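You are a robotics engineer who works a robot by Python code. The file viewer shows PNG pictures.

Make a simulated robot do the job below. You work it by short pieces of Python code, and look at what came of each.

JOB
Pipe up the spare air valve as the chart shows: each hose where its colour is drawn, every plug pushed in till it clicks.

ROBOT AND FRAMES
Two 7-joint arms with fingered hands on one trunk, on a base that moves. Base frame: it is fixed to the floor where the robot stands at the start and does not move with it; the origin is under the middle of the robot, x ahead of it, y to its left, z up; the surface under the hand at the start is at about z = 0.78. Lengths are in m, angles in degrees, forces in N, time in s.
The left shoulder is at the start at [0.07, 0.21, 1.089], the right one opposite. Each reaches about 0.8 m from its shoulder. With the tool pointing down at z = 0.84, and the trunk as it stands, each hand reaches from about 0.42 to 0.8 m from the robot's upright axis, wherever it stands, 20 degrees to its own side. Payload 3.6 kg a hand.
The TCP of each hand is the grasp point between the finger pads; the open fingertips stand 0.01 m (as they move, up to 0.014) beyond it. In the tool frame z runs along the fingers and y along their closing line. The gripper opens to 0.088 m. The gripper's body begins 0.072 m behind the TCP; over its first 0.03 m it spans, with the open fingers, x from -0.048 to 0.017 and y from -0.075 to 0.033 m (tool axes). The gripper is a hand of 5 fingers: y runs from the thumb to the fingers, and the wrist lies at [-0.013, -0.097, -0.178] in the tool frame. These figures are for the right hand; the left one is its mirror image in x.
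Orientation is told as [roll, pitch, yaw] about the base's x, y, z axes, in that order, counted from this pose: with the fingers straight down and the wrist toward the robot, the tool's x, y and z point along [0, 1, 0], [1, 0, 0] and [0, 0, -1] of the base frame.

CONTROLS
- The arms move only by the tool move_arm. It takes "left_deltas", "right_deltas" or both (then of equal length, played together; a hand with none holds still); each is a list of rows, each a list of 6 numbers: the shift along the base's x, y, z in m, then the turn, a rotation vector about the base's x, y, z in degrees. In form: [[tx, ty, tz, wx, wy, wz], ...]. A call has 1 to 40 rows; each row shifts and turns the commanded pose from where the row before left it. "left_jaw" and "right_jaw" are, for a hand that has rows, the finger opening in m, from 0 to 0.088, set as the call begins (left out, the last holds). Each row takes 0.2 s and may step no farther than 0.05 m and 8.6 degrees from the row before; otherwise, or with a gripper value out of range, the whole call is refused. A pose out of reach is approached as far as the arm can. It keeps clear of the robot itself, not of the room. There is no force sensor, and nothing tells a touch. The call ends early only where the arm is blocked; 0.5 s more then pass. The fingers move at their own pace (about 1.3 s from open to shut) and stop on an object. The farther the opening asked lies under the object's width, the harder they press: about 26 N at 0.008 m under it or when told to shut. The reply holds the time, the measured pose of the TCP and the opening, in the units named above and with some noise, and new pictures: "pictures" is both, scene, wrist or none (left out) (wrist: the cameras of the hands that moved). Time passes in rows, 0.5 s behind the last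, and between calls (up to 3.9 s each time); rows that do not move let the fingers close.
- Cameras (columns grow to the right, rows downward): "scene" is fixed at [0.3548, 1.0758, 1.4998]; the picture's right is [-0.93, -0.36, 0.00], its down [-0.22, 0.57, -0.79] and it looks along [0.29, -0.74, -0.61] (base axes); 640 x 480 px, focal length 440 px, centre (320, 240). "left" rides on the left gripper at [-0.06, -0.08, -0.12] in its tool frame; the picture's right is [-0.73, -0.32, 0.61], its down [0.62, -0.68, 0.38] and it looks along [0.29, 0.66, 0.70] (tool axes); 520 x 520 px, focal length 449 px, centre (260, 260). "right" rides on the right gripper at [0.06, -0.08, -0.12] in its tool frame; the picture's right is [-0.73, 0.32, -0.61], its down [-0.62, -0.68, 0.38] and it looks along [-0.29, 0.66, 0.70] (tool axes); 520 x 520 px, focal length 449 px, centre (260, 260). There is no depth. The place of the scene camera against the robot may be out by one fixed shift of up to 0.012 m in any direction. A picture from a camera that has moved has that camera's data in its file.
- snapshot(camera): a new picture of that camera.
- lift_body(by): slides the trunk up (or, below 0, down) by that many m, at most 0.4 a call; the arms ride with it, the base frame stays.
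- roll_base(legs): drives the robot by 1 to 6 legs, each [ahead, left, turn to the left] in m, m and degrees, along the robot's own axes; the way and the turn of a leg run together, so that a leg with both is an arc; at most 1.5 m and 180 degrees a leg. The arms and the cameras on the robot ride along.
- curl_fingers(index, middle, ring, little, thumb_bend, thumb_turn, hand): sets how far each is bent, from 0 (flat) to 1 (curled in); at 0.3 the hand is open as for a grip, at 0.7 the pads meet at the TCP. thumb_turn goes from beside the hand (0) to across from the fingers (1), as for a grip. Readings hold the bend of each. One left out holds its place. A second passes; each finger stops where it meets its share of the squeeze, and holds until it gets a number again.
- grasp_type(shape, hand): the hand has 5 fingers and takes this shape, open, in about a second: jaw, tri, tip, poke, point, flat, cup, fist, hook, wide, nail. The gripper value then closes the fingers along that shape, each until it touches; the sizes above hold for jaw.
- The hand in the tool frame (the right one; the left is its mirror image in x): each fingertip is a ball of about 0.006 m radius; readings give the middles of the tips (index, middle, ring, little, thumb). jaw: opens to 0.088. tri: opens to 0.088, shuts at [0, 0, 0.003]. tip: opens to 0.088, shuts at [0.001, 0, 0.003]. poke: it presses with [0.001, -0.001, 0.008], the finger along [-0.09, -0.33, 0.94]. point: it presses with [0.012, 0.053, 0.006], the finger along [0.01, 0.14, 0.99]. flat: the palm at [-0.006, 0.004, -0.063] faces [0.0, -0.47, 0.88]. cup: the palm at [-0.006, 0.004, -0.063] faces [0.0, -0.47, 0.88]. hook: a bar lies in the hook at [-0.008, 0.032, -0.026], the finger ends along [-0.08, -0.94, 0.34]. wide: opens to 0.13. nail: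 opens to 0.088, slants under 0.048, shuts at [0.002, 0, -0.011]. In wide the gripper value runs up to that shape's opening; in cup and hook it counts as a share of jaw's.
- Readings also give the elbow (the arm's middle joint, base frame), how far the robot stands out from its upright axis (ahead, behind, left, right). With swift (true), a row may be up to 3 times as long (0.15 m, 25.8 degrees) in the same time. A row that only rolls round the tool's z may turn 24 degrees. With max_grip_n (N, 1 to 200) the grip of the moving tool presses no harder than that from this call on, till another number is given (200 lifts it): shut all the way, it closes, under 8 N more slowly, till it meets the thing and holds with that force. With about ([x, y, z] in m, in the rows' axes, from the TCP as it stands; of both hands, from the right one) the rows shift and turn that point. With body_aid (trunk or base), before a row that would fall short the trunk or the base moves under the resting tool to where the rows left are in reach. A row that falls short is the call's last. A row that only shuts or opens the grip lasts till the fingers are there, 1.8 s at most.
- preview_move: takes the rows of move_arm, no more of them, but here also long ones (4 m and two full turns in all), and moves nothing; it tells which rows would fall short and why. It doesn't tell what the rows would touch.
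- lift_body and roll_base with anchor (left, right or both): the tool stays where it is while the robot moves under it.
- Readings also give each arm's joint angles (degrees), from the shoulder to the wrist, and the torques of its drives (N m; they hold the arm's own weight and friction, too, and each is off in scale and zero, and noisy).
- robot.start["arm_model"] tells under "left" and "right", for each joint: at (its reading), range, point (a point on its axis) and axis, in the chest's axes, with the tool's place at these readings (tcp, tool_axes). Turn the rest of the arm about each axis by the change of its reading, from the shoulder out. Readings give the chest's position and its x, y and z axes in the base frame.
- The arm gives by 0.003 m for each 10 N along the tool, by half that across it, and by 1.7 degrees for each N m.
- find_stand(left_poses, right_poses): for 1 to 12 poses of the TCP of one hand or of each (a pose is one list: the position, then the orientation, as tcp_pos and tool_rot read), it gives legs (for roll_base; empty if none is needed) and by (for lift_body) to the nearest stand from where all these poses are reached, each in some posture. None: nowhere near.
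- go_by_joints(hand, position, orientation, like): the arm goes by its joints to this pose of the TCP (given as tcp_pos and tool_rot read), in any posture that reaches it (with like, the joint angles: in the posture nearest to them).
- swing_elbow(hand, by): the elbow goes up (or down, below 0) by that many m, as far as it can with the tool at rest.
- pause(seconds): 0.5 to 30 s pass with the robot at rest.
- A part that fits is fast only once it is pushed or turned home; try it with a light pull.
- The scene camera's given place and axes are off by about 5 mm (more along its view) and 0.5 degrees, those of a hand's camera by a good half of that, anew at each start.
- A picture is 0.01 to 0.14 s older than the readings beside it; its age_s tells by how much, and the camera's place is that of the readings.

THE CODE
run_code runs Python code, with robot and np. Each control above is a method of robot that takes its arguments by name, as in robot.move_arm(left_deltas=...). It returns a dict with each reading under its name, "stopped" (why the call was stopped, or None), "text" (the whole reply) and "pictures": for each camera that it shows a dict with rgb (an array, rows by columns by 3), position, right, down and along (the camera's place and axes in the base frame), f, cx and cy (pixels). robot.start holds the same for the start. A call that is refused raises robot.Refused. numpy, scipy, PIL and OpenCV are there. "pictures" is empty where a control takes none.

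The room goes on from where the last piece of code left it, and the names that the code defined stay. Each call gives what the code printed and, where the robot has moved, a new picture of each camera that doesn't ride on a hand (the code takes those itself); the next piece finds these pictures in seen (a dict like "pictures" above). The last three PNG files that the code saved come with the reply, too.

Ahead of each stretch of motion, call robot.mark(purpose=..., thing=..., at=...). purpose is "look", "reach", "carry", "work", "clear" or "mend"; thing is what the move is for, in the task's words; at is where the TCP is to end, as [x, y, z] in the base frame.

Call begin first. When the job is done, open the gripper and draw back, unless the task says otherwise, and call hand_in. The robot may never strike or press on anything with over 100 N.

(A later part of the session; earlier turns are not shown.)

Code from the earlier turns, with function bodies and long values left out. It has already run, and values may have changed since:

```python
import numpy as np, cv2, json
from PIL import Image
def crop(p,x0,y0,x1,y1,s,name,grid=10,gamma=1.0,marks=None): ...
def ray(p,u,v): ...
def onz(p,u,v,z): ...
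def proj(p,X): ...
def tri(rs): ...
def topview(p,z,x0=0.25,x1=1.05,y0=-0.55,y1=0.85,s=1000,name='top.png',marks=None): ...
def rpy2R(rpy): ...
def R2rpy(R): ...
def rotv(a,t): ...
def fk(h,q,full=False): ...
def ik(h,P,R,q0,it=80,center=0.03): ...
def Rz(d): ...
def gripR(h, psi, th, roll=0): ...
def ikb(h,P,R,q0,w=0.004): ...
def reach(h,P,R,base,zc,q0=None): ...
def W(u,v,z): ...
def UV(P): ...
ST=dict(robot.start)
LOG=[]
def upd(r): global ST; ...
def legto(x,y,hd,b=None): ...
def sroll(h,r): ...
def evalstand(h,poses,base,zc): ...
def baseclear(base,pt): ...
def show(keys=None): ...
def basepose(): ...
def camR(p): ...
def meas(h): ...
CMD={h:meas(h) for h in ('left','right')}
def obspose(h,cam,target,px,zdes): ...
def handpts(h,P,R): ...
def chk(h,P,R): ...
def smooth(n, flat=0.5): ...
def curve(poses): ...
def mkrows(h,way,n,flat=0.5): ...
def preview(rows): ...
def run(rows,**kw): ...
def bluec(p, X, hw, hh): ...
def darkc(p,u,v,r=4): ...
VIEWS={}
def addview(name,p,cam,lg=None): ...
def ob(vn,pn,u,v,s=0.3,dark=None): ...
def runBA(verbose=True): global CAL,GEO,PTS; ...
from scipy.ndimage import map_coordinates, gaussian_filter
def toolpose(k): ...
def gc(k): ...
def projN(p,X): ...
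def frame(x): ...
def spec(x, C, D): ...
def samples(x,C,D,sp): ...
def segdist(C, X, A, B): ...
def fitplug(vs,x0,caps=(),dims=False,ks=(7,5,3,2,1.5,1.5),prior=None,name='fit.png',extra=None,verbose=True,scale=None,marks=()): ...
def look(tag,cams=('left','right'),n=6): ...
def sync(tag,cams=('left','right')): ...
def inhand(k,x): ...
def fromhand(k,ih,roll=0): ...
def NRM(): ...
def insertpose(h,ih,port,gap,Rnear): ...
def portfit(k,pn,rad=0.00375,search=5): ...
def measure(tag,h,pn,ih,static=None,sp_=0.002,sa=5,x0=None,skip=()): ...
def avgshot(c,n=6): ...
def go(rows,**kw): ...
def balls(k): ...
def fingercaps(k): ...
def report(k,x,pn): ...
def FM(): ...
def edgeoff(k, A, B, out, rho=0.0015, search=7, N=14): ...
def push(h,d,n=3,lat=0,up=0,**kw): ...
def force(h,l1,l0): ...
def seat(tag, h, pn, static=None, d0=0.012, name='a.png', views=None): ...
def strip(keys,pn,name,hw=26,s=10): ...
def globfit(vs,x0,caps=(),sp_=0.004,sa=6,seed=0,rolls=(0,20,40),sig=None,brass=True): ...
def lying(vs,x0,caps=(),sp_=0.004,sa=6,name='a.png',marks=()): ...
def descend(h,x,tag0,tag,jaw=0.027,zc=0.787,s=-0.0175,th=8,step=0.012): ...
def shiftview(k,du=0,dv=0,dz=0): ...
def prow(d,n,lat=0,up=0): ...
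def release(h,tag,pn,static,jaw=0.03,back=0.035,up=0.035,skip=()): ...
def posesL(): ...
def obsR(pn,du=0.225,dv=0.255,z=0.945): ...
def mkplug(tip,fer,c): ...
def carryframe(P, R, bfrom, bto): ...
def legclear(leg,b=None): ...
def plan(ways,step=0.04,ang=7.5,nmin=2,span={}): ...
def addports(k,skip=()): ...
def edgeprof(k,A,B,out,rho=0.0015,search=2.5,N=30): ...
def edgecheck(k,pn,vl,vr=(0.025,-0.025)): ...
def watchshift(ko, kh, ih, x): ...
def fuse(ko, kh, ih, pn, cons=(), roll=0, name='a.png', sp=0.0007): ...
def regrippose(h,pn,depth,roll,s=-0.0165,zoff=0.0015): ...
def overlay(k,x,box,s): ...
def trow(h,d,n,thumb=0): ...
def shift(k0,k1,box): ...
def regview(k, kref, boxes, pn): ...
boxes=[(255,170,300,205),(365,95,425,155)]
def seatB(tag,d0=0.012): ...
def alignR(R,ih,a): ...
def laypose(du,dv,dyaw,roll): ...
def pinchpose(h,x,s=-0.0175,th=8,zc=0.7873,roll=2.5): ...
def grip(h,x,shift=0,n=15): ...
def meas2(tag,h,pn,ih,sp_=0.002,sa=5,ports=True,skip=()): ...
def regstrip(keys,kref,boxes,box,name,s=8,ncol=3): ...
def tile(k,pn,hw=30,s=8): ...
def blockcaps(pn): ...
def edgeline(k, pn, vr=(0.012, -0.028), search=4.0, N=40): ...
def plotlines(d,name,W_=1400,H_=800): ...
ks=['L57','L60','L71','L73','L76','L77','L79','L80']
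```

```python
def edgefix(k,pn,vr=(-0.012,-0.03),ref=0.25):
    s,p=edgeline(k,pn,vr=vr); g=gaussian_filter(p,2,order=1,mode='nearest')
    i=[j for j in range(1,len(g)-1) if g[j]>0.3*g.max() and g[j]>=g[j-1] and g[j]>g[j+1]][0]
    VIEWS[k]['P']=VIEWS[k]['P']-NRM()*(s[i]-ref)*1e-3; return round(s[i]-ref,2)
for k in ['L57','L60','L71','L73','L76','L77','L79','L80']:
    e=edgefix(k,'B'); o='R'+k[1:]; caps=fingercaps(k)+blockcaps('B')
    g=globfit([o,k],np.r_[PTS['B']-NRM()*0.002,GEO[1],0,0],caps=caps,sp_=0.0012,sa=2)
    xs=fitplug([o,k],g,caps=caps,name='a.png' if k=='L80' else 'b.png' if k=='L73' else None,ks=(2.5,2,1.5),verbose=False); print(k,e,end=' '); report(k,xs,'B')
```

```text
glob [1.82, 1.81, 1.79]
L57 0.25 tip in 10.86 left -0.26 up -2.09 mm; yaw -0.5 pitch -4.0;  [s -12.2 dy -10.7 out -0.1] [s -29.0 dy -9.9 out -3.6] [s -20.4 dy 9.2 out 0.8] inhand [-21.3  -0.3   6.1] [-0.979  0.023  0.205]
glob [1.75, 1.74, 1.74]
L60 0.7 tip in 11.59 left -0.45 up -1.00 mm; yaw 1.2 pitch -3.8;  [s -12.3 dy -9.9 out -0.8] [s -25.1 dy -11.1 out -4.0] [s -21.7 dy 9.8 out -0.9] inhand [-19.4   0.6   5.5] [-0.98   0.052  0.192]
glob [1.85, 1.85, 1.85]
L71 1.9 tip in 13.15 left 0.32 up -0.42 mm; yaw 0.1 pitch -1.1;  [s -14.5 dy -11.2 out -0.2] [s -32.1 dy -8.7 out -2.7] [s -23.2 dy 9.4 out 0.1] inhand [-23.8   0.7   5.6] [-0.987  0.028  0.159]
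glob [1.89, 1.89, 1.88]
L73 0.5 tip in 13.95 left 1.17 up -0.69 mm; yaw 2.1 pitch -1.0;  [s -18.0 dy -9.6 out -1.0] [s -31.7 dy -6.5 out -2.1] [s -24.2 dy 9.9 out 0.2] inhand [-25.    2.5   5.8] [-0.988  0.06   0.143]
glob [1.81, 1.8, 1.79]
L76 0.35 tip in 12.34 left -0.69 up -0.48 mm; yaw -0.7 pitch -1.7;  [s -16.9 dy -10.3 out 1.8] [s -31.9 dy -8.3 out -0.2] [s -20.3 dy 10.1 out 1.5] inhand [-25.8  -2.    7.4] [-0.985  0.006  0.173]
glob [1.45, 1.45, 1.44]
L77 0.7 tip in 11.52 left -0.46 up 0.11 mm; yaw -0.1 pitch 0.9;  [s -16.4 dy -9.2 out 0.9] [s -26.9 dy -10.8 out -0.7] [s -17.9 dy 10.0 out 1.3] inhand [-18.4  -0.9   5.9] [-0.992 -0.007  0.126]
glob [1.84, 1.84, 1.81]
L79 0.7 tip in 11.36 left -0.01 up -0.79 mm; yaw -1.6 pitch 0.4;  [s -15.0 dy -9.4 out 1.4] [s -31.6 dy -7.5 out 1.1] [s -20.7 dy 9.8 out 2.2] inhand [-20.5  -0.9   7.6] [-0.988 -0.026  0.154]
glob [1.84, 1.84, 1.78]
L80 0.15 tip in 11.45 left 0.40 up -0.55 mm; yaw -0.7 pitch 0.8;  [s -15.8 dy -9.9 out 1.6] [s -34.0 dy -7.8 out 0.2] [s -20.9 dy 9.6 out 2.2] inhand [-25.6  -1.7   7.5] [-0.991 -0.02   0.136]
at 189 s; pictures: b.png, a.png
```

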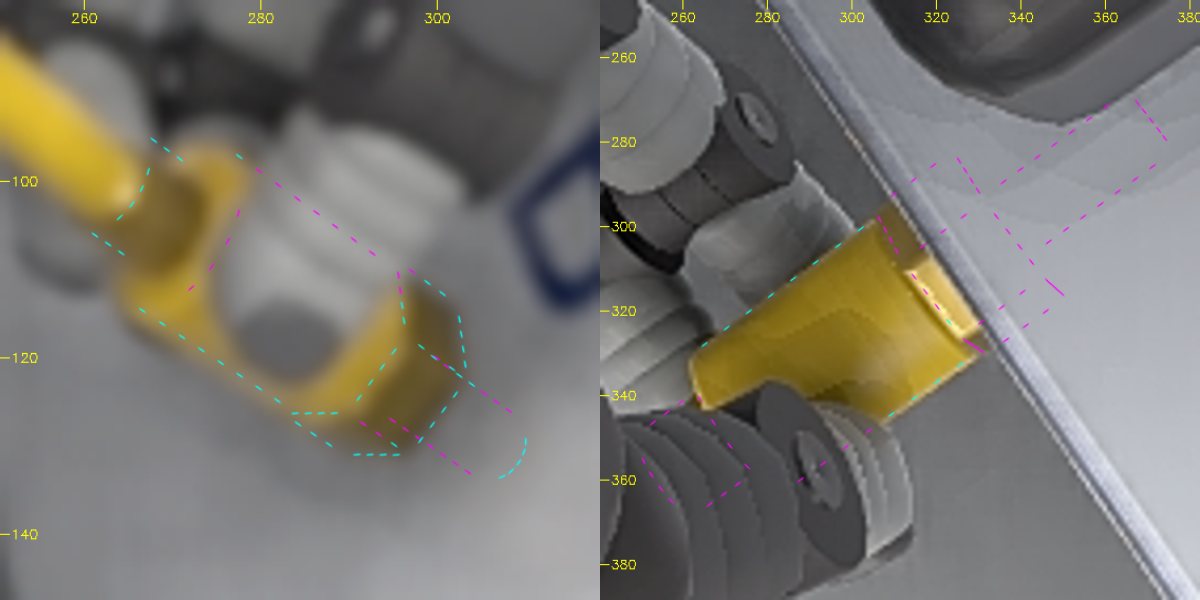

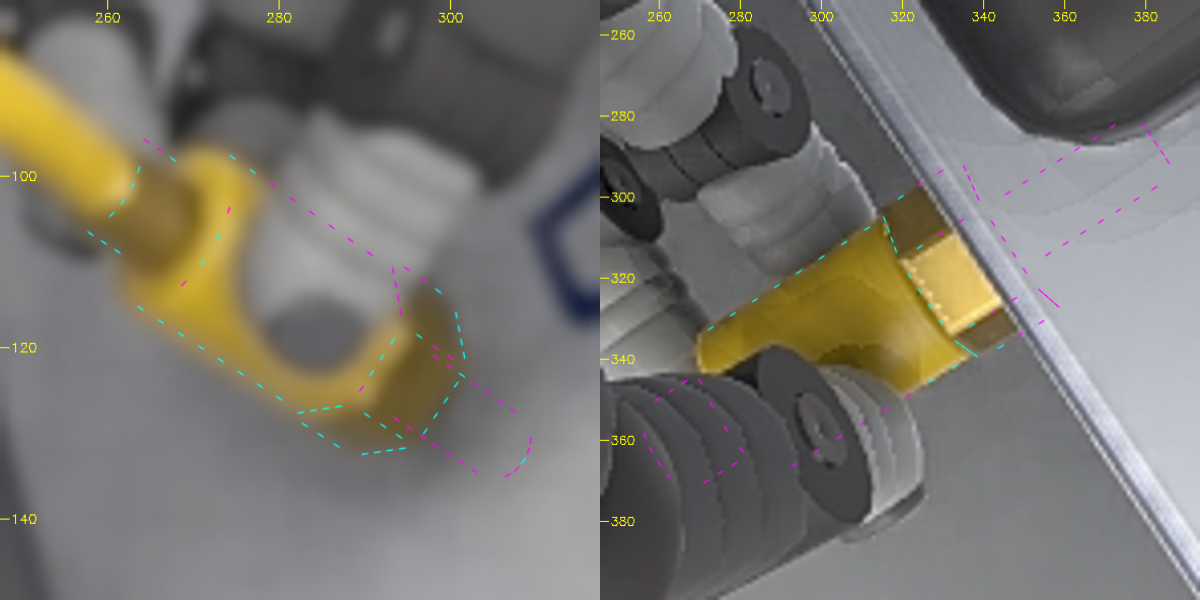

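```python
print((FM().T@(CMD['left'][0]-PTS['B'])*1e3).round(1))
robot.mark(purpose='mend',thing='yellow plug: grip it to draw it clear of port B',at=[float(v) for v in CMD['left'][0]+NRM()*0.0105])
r=run({'left':[[0.]*6]+prow(0.0105,2,-0.0003,-0.0005)},left_jaw=0.024)
r=run({'left':[[0.]*6]},left_jaw=0.0,max_grip_n=17); show(['left_fingertips','left_bend'])
F0=LOG[-2]; x,ih=seatB('81',0.0114)
```

```text
[-27.8   1.9   1.2]
left t 190.3 tcp [0.7705 0.2302 0.826 ] err mm [-2.   0.3 -0.3] deg [-0.11  0.08  0.04] q [72.6, 54.5, -107.6, 68.2, 80.6, -55.4, 131.6] gap 0.0235
left t 191.5 tcp [0.7705 0.2299 0.8261] err mm [-2.  -0.  -0.2] deg [-0.    0.    0.09] q [72.6, 54.5, -107.6, 68.2, 80.5, -55.4, 131.7] gap 0.0075
left_fingertips [[-0.0074, 0.0085, 0.0042], [0.0054, 0.0097, 0.0031], [0.021, -0.0063, -0.0492], [0.0298, -0.0074, -0.0536], [-0.0002, -0.0115, 0.0016]]
left_bend [0.66, 0.67, 0.97, 0.98, 0.66, 1.0]
shift [-0.185 -0.21 ]
glob [0.64, 0.64, 0.61]
plug [0.7872 0.2297 0.8254 2.295  1.6232 4.6601] sd [0.39 0.4  0.25] [0.9 0.7 3.6] cost 23.4 n [48] 
tip in 11.35 left -0.74 up 0.16 mm; yaw -3.0 pitch 1.6;  [s -9.6 dy -9.8 out -1.4] [s -22.5 dy -10.2 out -2.1] [s -15.9 dy 10.6 out 0.3] inhand [-16.5  -1.9   4.1] [-0.988 -0.061  0.141]
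F [0.4 0.4 0.2] tcp [-19.3   1.7   0.5]
at 192 s; pictures: scene, a.png
```

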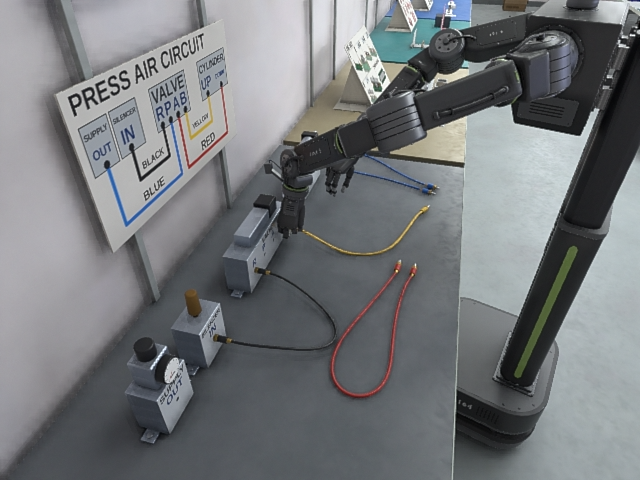

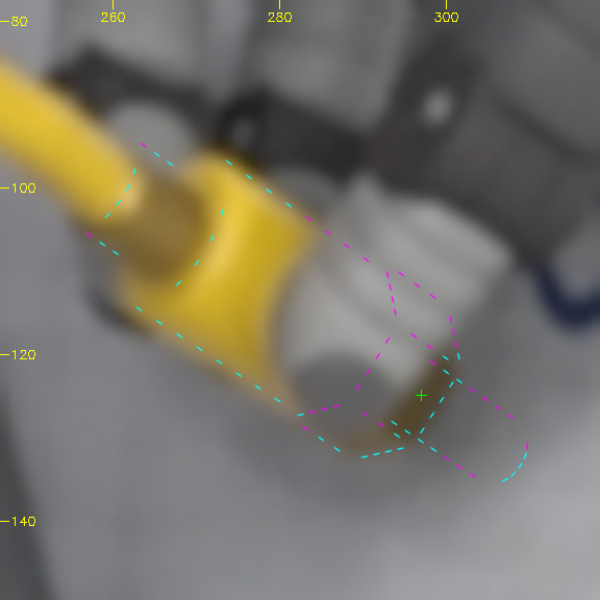

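```python
robot.mark(purpose='mend',thing='yellow plug: draw it clear of port B',at=[float(v) for v in CMD['left'][0]-NRM()*0.024])
r=run({'left':trow('left',-0.015,4,thumb=-0.001)}); show(['left_fingertips','left_bend'])
x,ih=seatB('82',0.004)
```

```text
left t 193.0 tcp [0.7552 0.2302 0.8262] err mm [-2.3  0.8  0.4] deg [-0.11  0.08  0.14] q [72.6, 57.1, -108.0, 73.2, 78.1, -55.2, 134.8] gap 0.0072
left_fingertips [[-0.0059, 0.0094, 0.0042], [0.0068, 0.01, 0.0035], [0.0212, -0.004, -0.0549], [0.0308, -0.0042, -0.059], [-0.0013, -0.0108, 0.0031]]
left_bend [0.66, 0.67, 1.0, 1.0, 0.66, 1.0]
shift [ 0.315 -0.575]
glob [0.67, 0.66, 0.65]
plug [ 0.7762  0.2301  0.8246 -0.6163  4.003  43.5979] sd [0.28 0.33 0.17] [0.6 0.4 9.1] cost 15.0 n [40] 
tip in 0.31 left -0.08 up -0.04 mm; yaw -5.9 pitch 4.0;  [s -15.4 dy -8.8 out -1.0] [s -28.0 dy -7.8 out -2.0] [s -17.5 dy 11.7 out -0.2] inhand [-20.   -1.3   5.2] [-0.984 -0.125  0.129]
F [-0.9  0.1  0.9] tcp [-34.5   3.5   0.6]
at 193 s; pictures: scene, a.png
```

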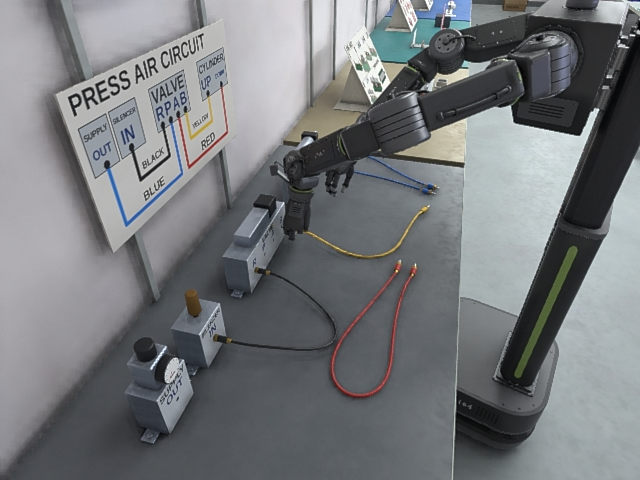

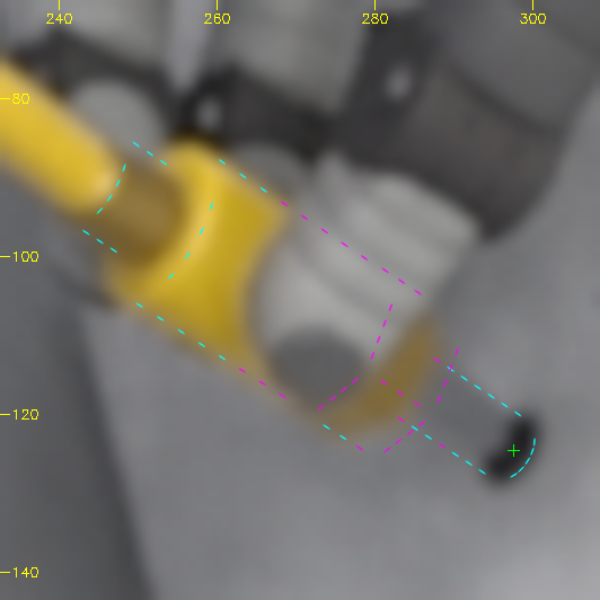

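```python
r=run({'left':prow(-0.02,2)})
look('83'); print(regview('R83','R52',boxes,'B'))
x,IH=meas2('83','left','B',(np.array([-0.0175,-0.001,0.005]),np.array([-0.99,0,0.14])),ports=True,skip=['R','IN'])
```

```text
left t 194.0 tcp [0.7372 0.2278 0.8248] err mm [-0.4  0.3 -1. ] deg [0.1  0.01 0.19] q [72.5, 60.1, -108.4, 79.4, 74.9, -55.3, 139.1] gap 0.0062
[-0.13  -0.495]
L83 A [313.75 120.31] off [-0.04 -0.66] res 0.118 con 0.65
L83 B [417.   261.82] off [-0.  -0.9] res 0.113 con 0.57
glob [1.84, 1.82, 1.81]
plug [ 0.7538  0.2257  0.8258 -0.4462  6.3151  5.2098] sd [0.07 0.03 0.17] [0.2 0.4 1.4] cost 49.1 n [53, 64] 
tip in -22.41 left -2.36 up 1.79 mm; yaw -5.8 pitch 6.3;  [s -11.1 dy -10.0 out -1.3] [s -25.6 dy -10.9 out -3.0] [s -17.0 dy 10.7 out 0.6] inhand [-17.3  -3.7   4. ] [-0.985 -0.143  0.093]
at 194 s; pictures: scene, a.png
```

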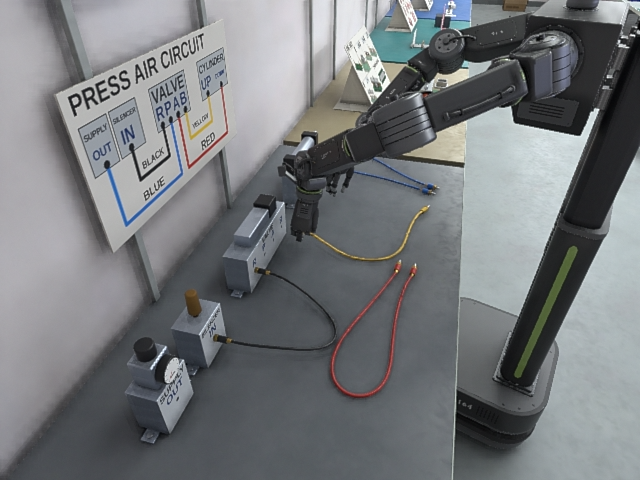

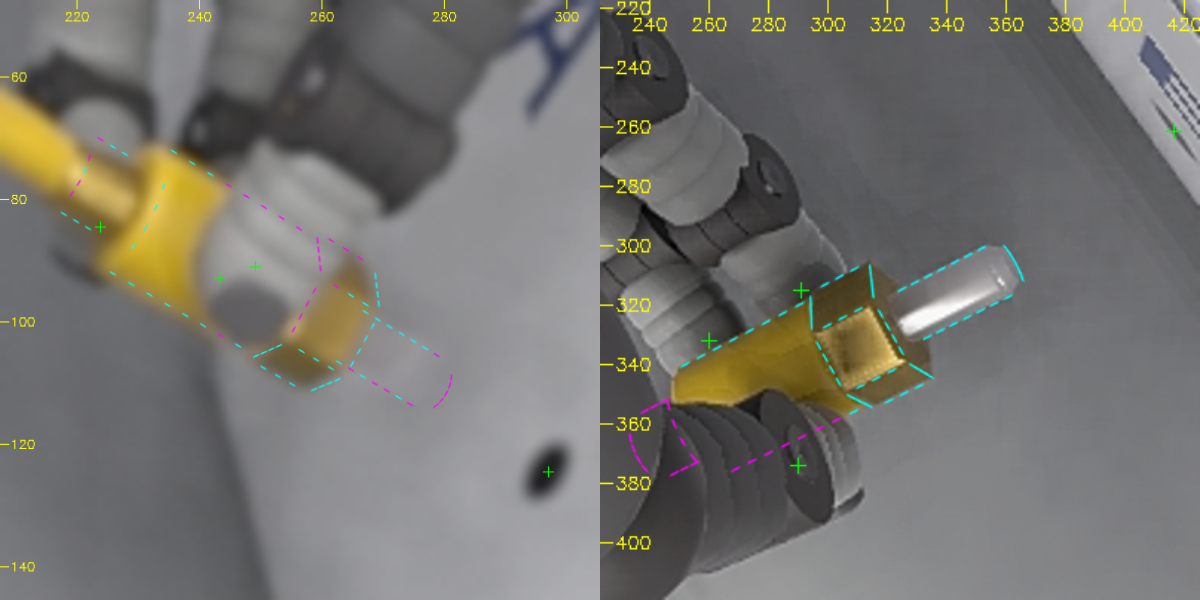

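```python
sync('83',('left',))
P1,R1=insertpose('left',IH,'B',0.002,CMD['left'][1])
robot.mark(purpose='work',thing='yellow plug into valve port B',at=[float(v) for v in P1+NRM()*0.016])
r=go(plan({'left':[(P1,R1)]},step=0.009,ang=4))
look('84'); print(regview('R84','R52',boxes,'B'),edgefix('L84','B'))
x,IH=meas2('84','left','B',IH,ports=False,sp_=0.001,sa=2); edgecheck('L84','B',-0.0345); show(['left_fingertips'])
```

```text
left t 195.2 tcp [0.7565 0.2285 0.828 ] err mm [ 0.6 -0.5  1. ] deg [ 0.02  0.02 -0.07] q [74.5, 53.5, -109.4, 66.9, 86.7, -61.6, 133.4] gap 0.0064
[-0.11  -0.285] 1.4
glob [1.71, 1.66, 1.65]
plug [0.7728 0.2277 0.8274 2.7285 1.0383 6.8639] sd [0.06 0.05 0.11] [0.2 0.3 1.8] cost 37.2 n [51, 57] 
tip in -3.22 left -1.31 up 2.10 mm; yaw -2.6 pitch 1.0;  [s -11.7 dy -10.2 out -1.4] [s -24.9 dy -10.4 out -3.1] [s -16.6 dy 10.6 out 0.6] inhand [-17.3  -4.5   4. ] [-0.977 -0.19   0.097]
L84 front ([(np.float64(-1.2), -1.3), (np.float64(0.35), 4.9), (np.float64(1.45), 2.9), (np.float64(1.75), -2.2), (np.float64(2.2), 4.0)], array([-0.98, -0.  ,  0.22]))
L84 side ([(np.float64(0.2), -13.7), (np.float64(0.4), 6.1), (np.float64(0.6), -16.6)], array([-0.  , -0.94,  0.35]))
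L84 vert ([(np.float64(-2.25), -0.2), (np.float64(-1.85), 0.1), (np.float64(-0.7), -0.1), (np.float64(-0.15), 0.1), (np.float64(0.5), 0.3), (np.float64(0.85), -0.1), (np.float64(1.2), 0.1), (np.float64(1.7), 0.1)], array([-0.85,  0.52,  0.  ]))
left_fingertips [[-0.0077, 0.0079, 0.0042], [0.0054, 0.0106, 0.0047], [0.0212, -0.004, -0.0549], [0.0308, -0.0042, -0.059], [0.001, -0.012, 0.0018]]
at 195 s; pictures: scene, a.png
```

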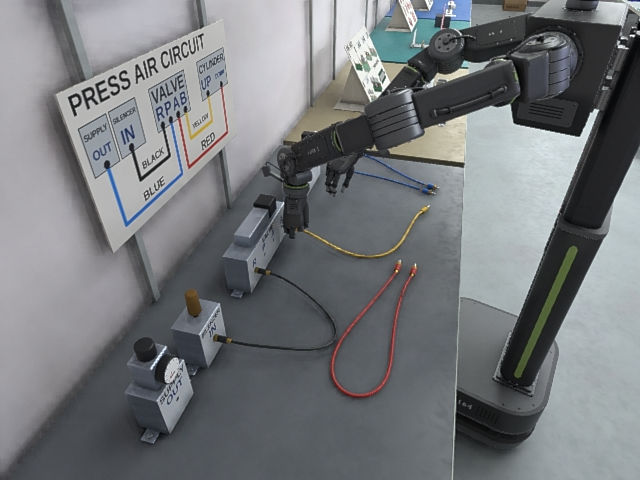

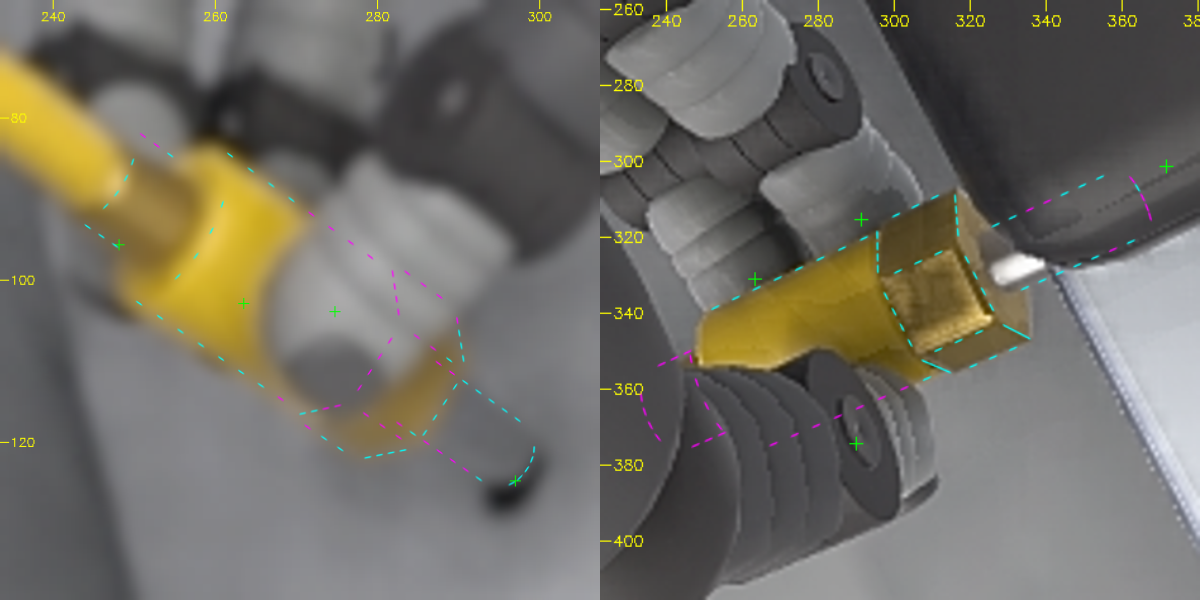

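```python
F0=LOG[-1]
rows=prow(0.0015,1,0.001,-0.0019)+prow(0.009,3)
r=run({'left':rows}); show(['left_fingertips'])
x,ih=seatB('85',0.004)
```

```text
left t 196.3 tcp [0.7662 0.2307 0.8259] err mm [-0.1 -0.2  0.8] deg [ 0.    0.11 -0.32] q [73.6, 51.5, -108.5, 62.7, 88.0, -61.6, 130.8] gap 0.0065
left_fingertips [[-0.0082, 0.0079, 0.0032], [0.0087, 0.0105, 0.0033], [0.0212, -0.004, -0.0549], [0.0308, -0.0042, -0.059], [0.0013, -0.0124, 0.002]]
shift [-0.05   0.305]
glob [0.73, 0.72, 0.7]
plug [ 0.7771  0.2286  0.8249  6.0225 -0.9864 27.5054] sd [0.33 0.38 0.21] [0.5 0.4 7.4] cost 16.7 n [43] 
tip in 1.18 left -0.05 up -0.90 mm; yaw 0.7 pitch -1.0;  [s -3.7 dy -11.6 out -0.3] [s -20.7 dy -12.1 out -2.0] [s -10.8 dy 9.6 out 0.2] inhand [-10.5  -4.1   3.3] [-0.988 -0.12   0.1  ]
F [ 3.7  0.3 -1. ] tcp [-23.5   2.9   0.3]
at 196 s; pictures: scene, a.png
```

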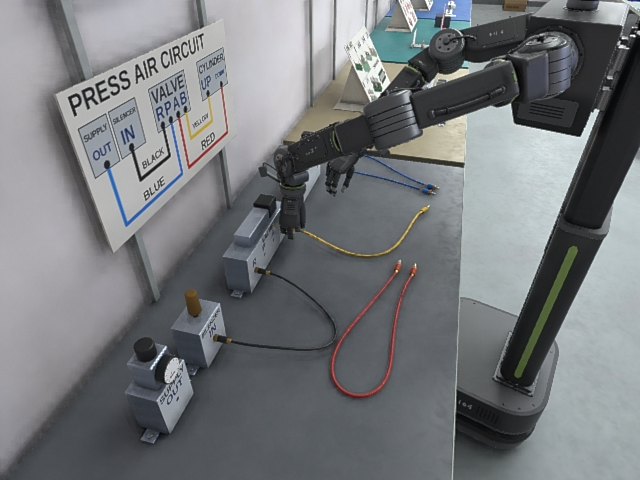

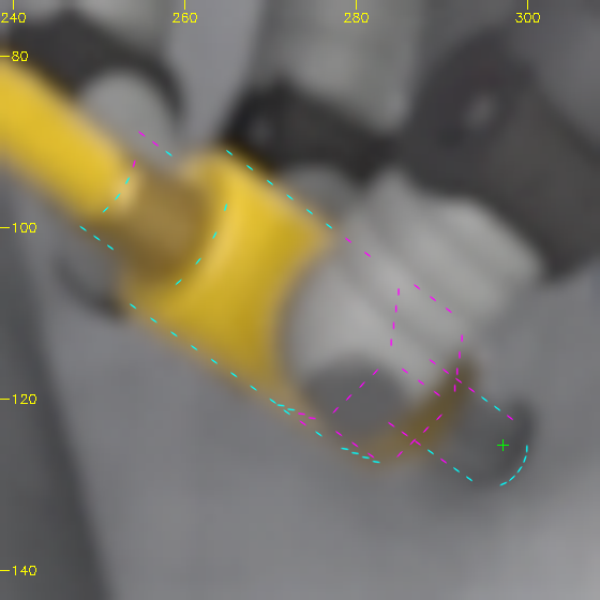

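```python
regstrip(['R84','R85','R68'],'R52',boxes,(240,75,310,145),'b.png',s=8)
Image.fromarray(np.hstack([crop(VIEWS[k]['p'],230,270,380,420,4,None,gamma=0.6,grid=20) for k in('L84','L85','L68')])).save('c.png')
```

```text
at 196 s; pictures: b.png, c.png
```

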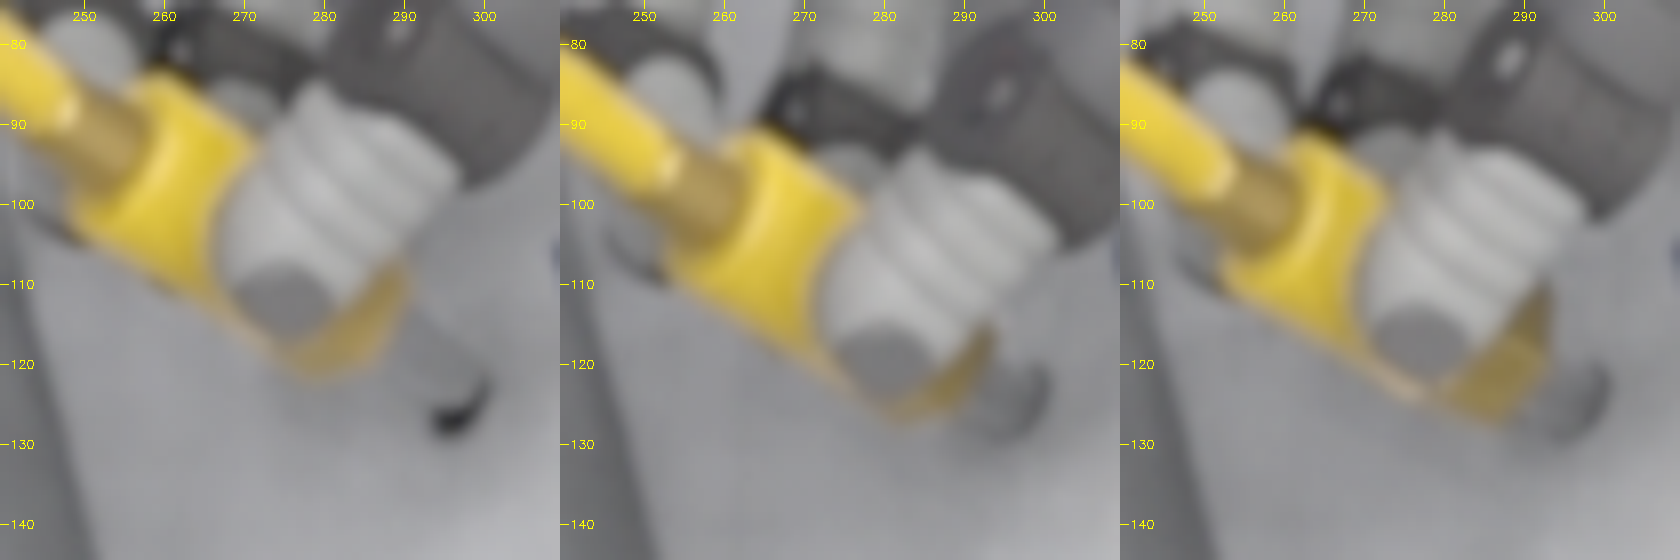

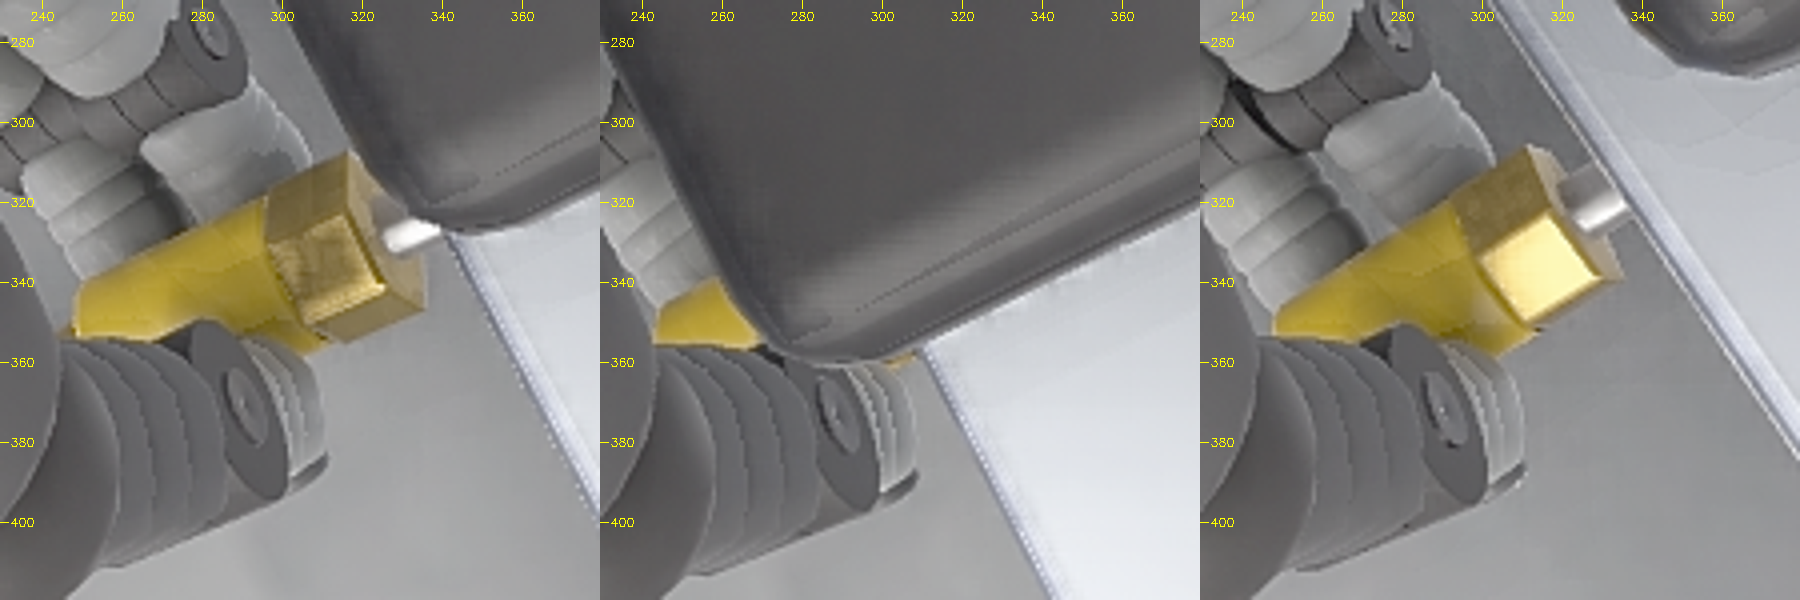

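```python
r=run({'left':trow('left',0.008,3,thumb=0.001)}); show(['left_fingertips'])
x,ih=seatB('86',0.008)
regstrip(['R86','R69','R71'],'R52',boxes,(245,80,315,150),'b.png',s=8)
```

```text
left t 197.4 tcp [0.7702 0.2319 0.8249] err mm [-4.3  1.1 -0.7] deg [ 0.08  0.22 -0.27] q [73.1, 49.9, -107.9, 59.4, 89.0, -62.1, 128.9] gap 0.0065
left_fingertips [[-0.0082, 0.0079, 0.0032], [0.0095, 0.0113, 0.0023], [0.0212, -0.004, -0.0549], [0.0308, -0.0042, -0.059], [0.0022, -0.0106, 0.0022]]
shift [0.155 1.26 ]
glob [0.61, 0.6, 0.57]
plug [ 0.7839  0.2297  0.8243  1.6852  0.1421 45.8179] sd [0.54 0.36 0.26] [ 1.1  0.7 16.7] cost 19.0 n [39] 
tip in 8.06 left -0.57 up -1.21 mm; yaw -3.6 pitch 0.1;  [s -6.6 dy -10.9 out 0.6] [s -24.6 dy -10.8 out -0.6] [s -13.3 dy 8.9 out 0.9] inhand [-12.4  -4.3   4.6] [-0.974 -0.195  0.117]
F [11.3  0.2 -0.7] tcp [-19.4   3.7  -0.7]
at 197 s; pictures: scene, a.png, b.png
```

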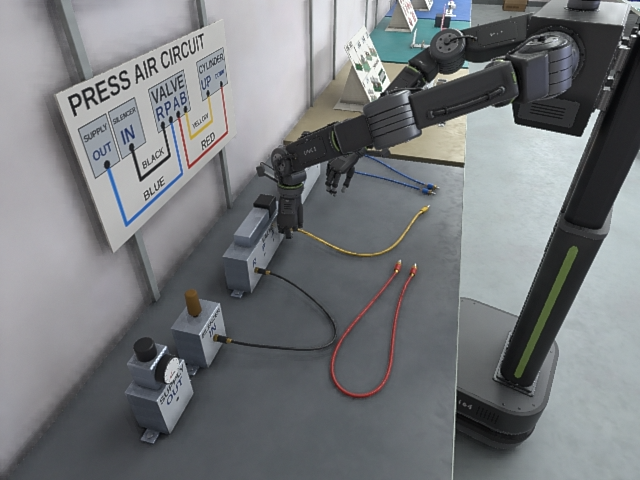

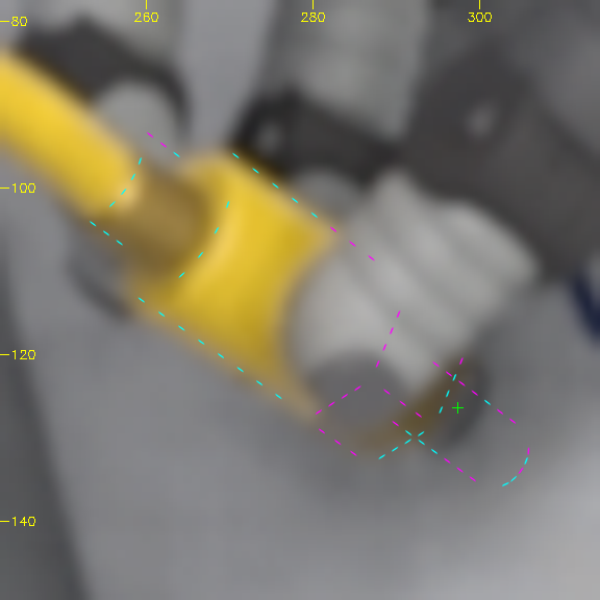

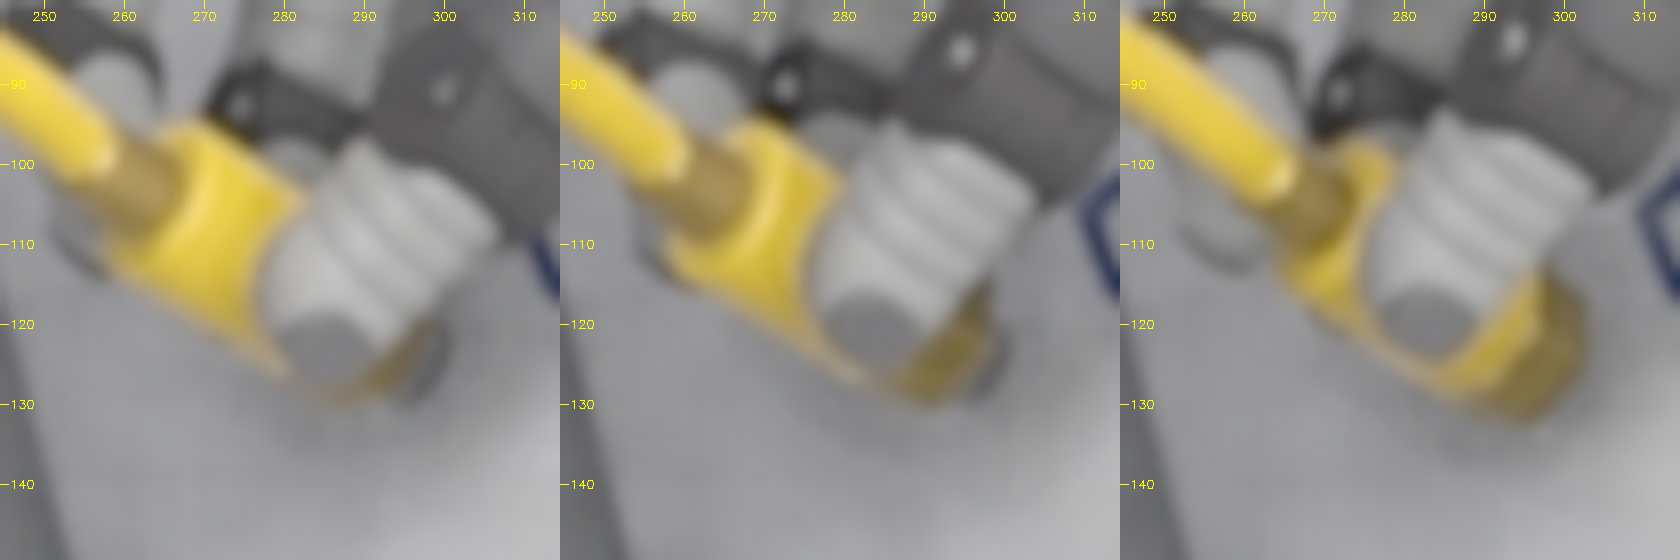

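```python
r=run({'left':trow('left',0.003,1)+[[0.]*6]+trow('left',-0.0065,2,thumb=-0.001)})
print(force('left',LOG[-1],F0).round(1))
Pg,Rg=regrippose('left','B',0.009,-30,s=-0.0235,zoff=0.002); print((FM().T@(Pg-PTS['B'])*1e3).round(1))
robot.mark(purpose='work',thing='yellow plug in valve port B: take it further back to press it home',at=[float(v) for v in Pg])
rows=plan({'left':[(Pg,Rg)]},step=0.008,ang=5); rows['left']=[[0.]*6]+rows['left']
r=go(rows,left_jaw=0.02); show(['left_fingertips'])
def two(tag,d0,fix=True):
    look(tag); print('shift',regview('R'+tag,'R52',boxes,'B'),'edge',edgefix('L'+tag,'B') if fix else None)
    k,o='L'+tag,'R'+tag; caps=fingercaps(k)+blockcaps('B')
    g=globfit([o,k],np.r_[PTS['B']+NRM()*(d0-0.014),GEO[1],0,0],caps=caps,sp_=0.0015,sa=2)
    xs=fitplug([o,k],g,caps=caps,name='a.png',ks=(2.5,2,1.5),verbose=False); ih=report(k,xs,'B')
    print('F',force('left',LOG[-1],F0).round(1),'tcp',(FM().T@(np.array(ST['left_tcp_pos'])-PTS['B'])*1e3).round(1)); return xs,ih
x,ih=two('87',0.009)
```

```text
left t 198.7 tcp [0.7703 0.2298 0.8249] err mm [-0.5 -1.6 -0.2] deg [-0.05 -0.08 -0.42] q [73.1, 50.4, -107.8, 60.6, 88.3, -61.9, 129.6] gap 0.0076
[ 4.7  1.6 -1.3]
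[-28.8   1.9   1.2]
left t 200.8 tcp [0.7616 0.2293 0.827 ] err mm [0.6 0.1 0.2] deg [-0.1  -0.01 -0.12] q [73.9, 56.1, -109.3, 71.8, 79.6, -55.0, 133.8] gap 0.0213
left_fingertips [[-0.007, 0.0153, 0.0032], [0.0077, 0.0156, 0.0034], [0.0214, -0.0051, -0.0464], [0.0296, -0.0075, -0.0517], [-0.0002, -0.0169, 0.0022]]
shift [-0.1 -0.2] edge 1.15
glob [1.93, 1.85, 1.85]
tip in 8.96 left 0.55 up -0.87 mm; yaw 2.3 pitch -1.1;  [s -15.7 dy -16.6 out 0.4] [s -30.2 dy -17.6 out -1.7] [s -24.0 dy 15.2 out 0.3] inhand [-23.2  -0.6   5.7] [-0.99   0.046  0.134]
F [ 0.3 -0.6 -0.7] tcp [-28.2   1.9   1.4]
at 201 s; pictures: scene, a.png
```

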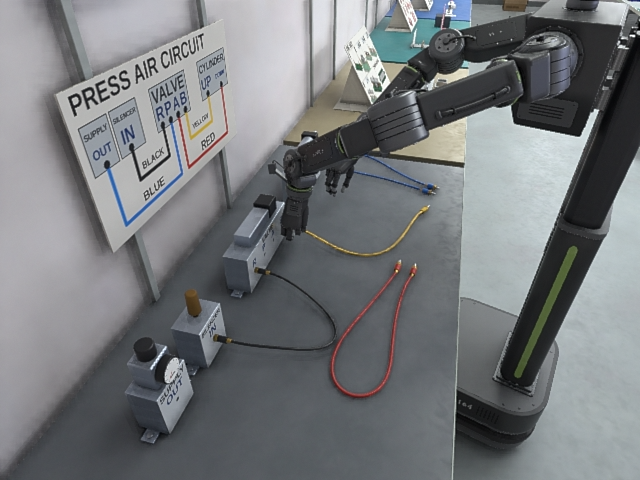

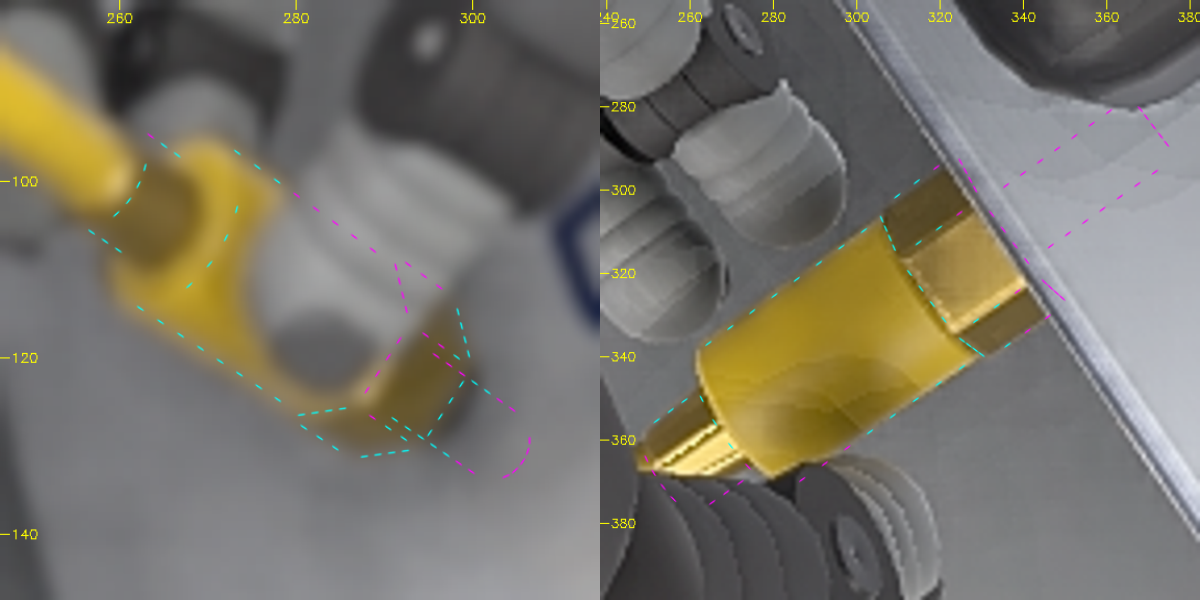

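```python
F0=LOG[-1]
r=run({'left':[[0.]*6]},left_jaw=0.0,max_grip_n=26); show(['left_fingertips']); print(force('left',LOG[-1],F0).round(1))
robot.mark(purpose='work',thing='yellow plug in valve port B: press till it clicks',at=[float(v) for v in CMD['left'][0]+NRM()*0.019])
r=run({'left':trow('left',0.0195,6,thumb=0.002)}); show(['left_fingertips'])
x,ih=two('88',0.014)
```

```text
left t 202.0 tcp [0.7613 0.2294 0.8275] err mm [0.3 0.2 0.7] deg [-0.11  0.08 -0.27] q [73.9, 56.2, -109.3, 71.8, 79.7, -55.1, 133.7] gap 0.0084
left_fingertips [[-0.0066, 0.0108, 0.0033], [0.0072, 0.0075, 0.0025], [0.0208, -0.0049, -0.0492], [0.0299, -0.0073, -0.0539], [0.0007, -0.0113, 0.0022]]
[ 0.1 -0.3  0.1]
left t 203.9 tcp [0.7684 0.2329 0.8273] err mm [-12.2   3.7  -0.5] deg [-0.    1.04 -0.21] q [72.9, 53.2, -108.0, 65.6, 82.8, -56.4, 129.3] gap 0.0013
left_fingertips [[-0.0079, 0.0077, 0.0038], [0.0078, 0.007, 0.0041], [0.0206, -0.0053, -0.0546], [0.0312, -0.005, -0.0594], [0.0015, -0.0099, 0.0021]]
shift [0.46 5.09] edge 0.7
glob [1.74, 1.71, 1.71]
tip in 13.61 left -1.11 up 1.50 mm; yaw -3.7 pitch 4.4;  [s -14.6 dy -10.2 out 2.2] [s -30.1 dy -7.9 out 0.5] [s -22.3 dy 8.2 out 3.2] inhand [-21.2  -3.9   7.3] [-0.991 -0.101  0.088]
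F [33.  -4.5  0.6] tcp [-21.1   4.9   1.7]
at 204 s; pictures: scene, a.png
```

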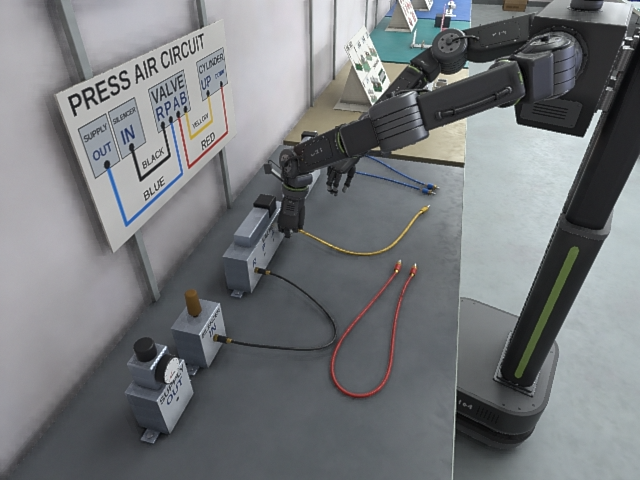

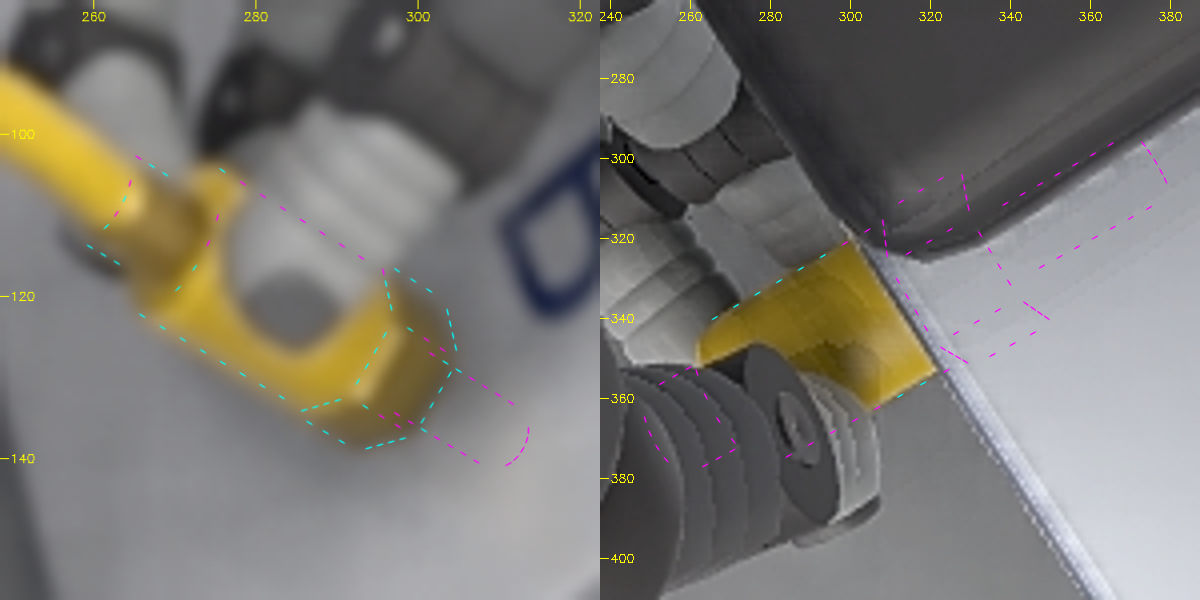

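```python
r=run({'left':prow(-0.002,2,-0.003,0.002)}); show(['left_fingertips'])
x,ih=two('89',0.014)
```

```text
left t 204.7 tcp [0.768  0.2319 0.829 ] err mm [-10.9   5.8  -0.8] deg [0.09 1.14 0.24] q [73.3, 53.5, -108.1, 66.6, 82.1, -56.9, 130.4] gap 0.0015
left_fingertips [[-0.0079, 0.0077, 0.0038], [0.0078, 0.007, 0.0041], [0.0206, -0.0046, -0.0546], [0.0312, -0.005, -0.0594], [0.0023, -0.0091, 0.0015]]
shift [0.45  4.315] edge 0.6
glob [1.75, 1.72, 1.71]
tip in 13.70 left -1.03 up -0.21 mm; yaw -3.0 pitch 0.1;  [s -14.5 dy -9.3 out 2.8] [s -30.0 dy -7.7 out 0.2] [s -23.9 dy 8.1 out 3.7] inhand [-21.3  -2.5   8.7] [-0.987 -0.06   0.149]
F [30.1 -9.2  3.3] tcp [-21.6   3.9   3.4]
at 205 s; pictures: scene, a.png
```

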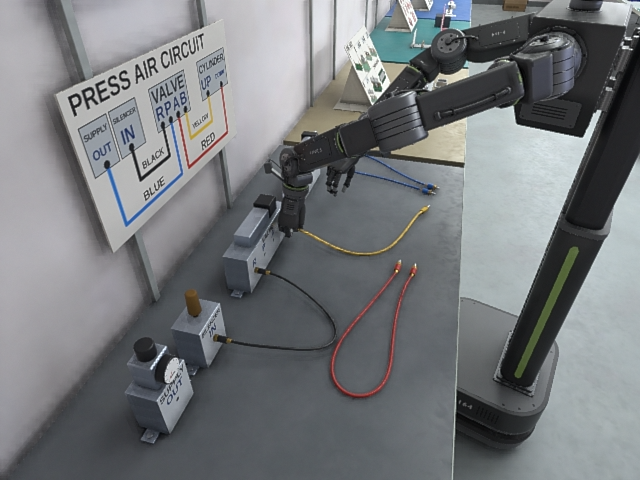

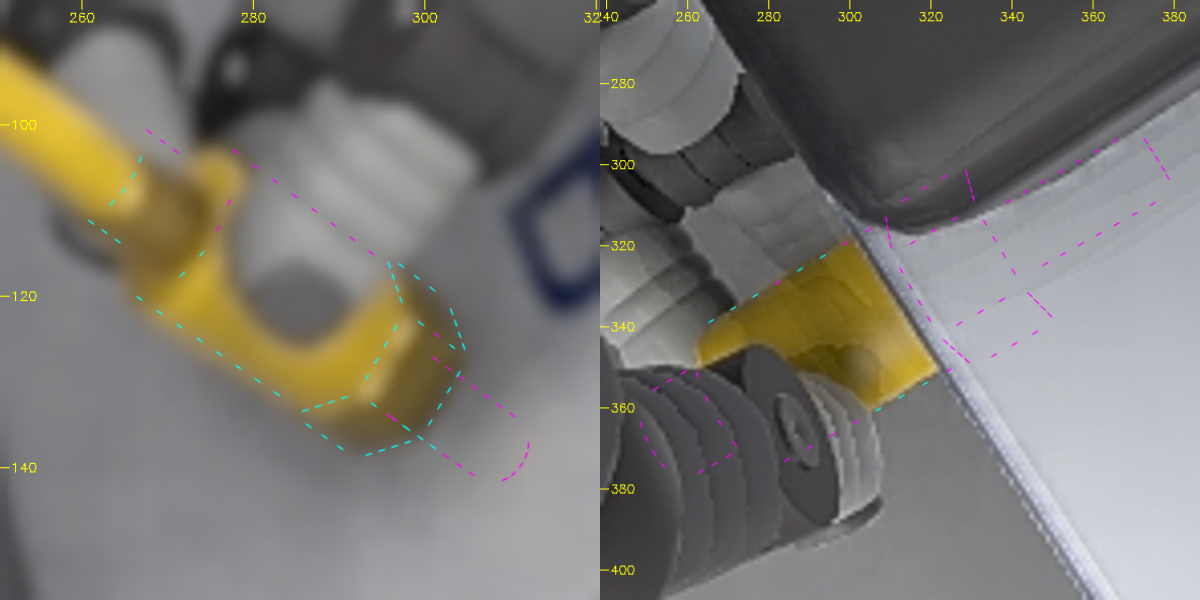

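```python
robot.mark(purpose='work',thing='yellow plug in valve port B: light pull check',at=[float(v) for v in CMD['left'][0]-NRM()*0.015])
r=run({'left':prow(-0.015,5,0.0053,-0.0025)}); show(['left_fingertips'])
x,ih=two('90',0.014)
```

```text
left t 206.1 tcp [0.7652 0.2318 0.829 ] err mm [1.7 1.8 1.7] deg [-0.02  0.26 -0.07] q [73.4, 56.0, -108.1, 70.8, 79.8, -55.8, 132.9] gap 0.0008
left_fingertips [[-0.0088, 0.0096, 0.0054], [0.0073, 0.0067, 0.0036], [0.0206, -0.0046, -0.0546], [0.031, -0.0039, -0.0587], [-0.0013, -0.0099, 0.0023]]
shift [-0.6   -1.195] edge 0.35
glob [1.6, 1.59, 1.52]
tip in 13.03 left -0.95 up 2.47 mm; yaw -2.1 pitch 5.8;  [s -15.7 dy -11.3 out 0.5] [s -31.6 dy -7.1 out 1.3] [s -21.8 dy 8.7 out 3.2] inhand [-23.5  -3.    7. ] [-0.994 -0.083  0.067]
F [-0.9 -2.5 -0.9] tcp [-24.4   4.1   3.4]
at 206 s; pictures: scene, a.png
```

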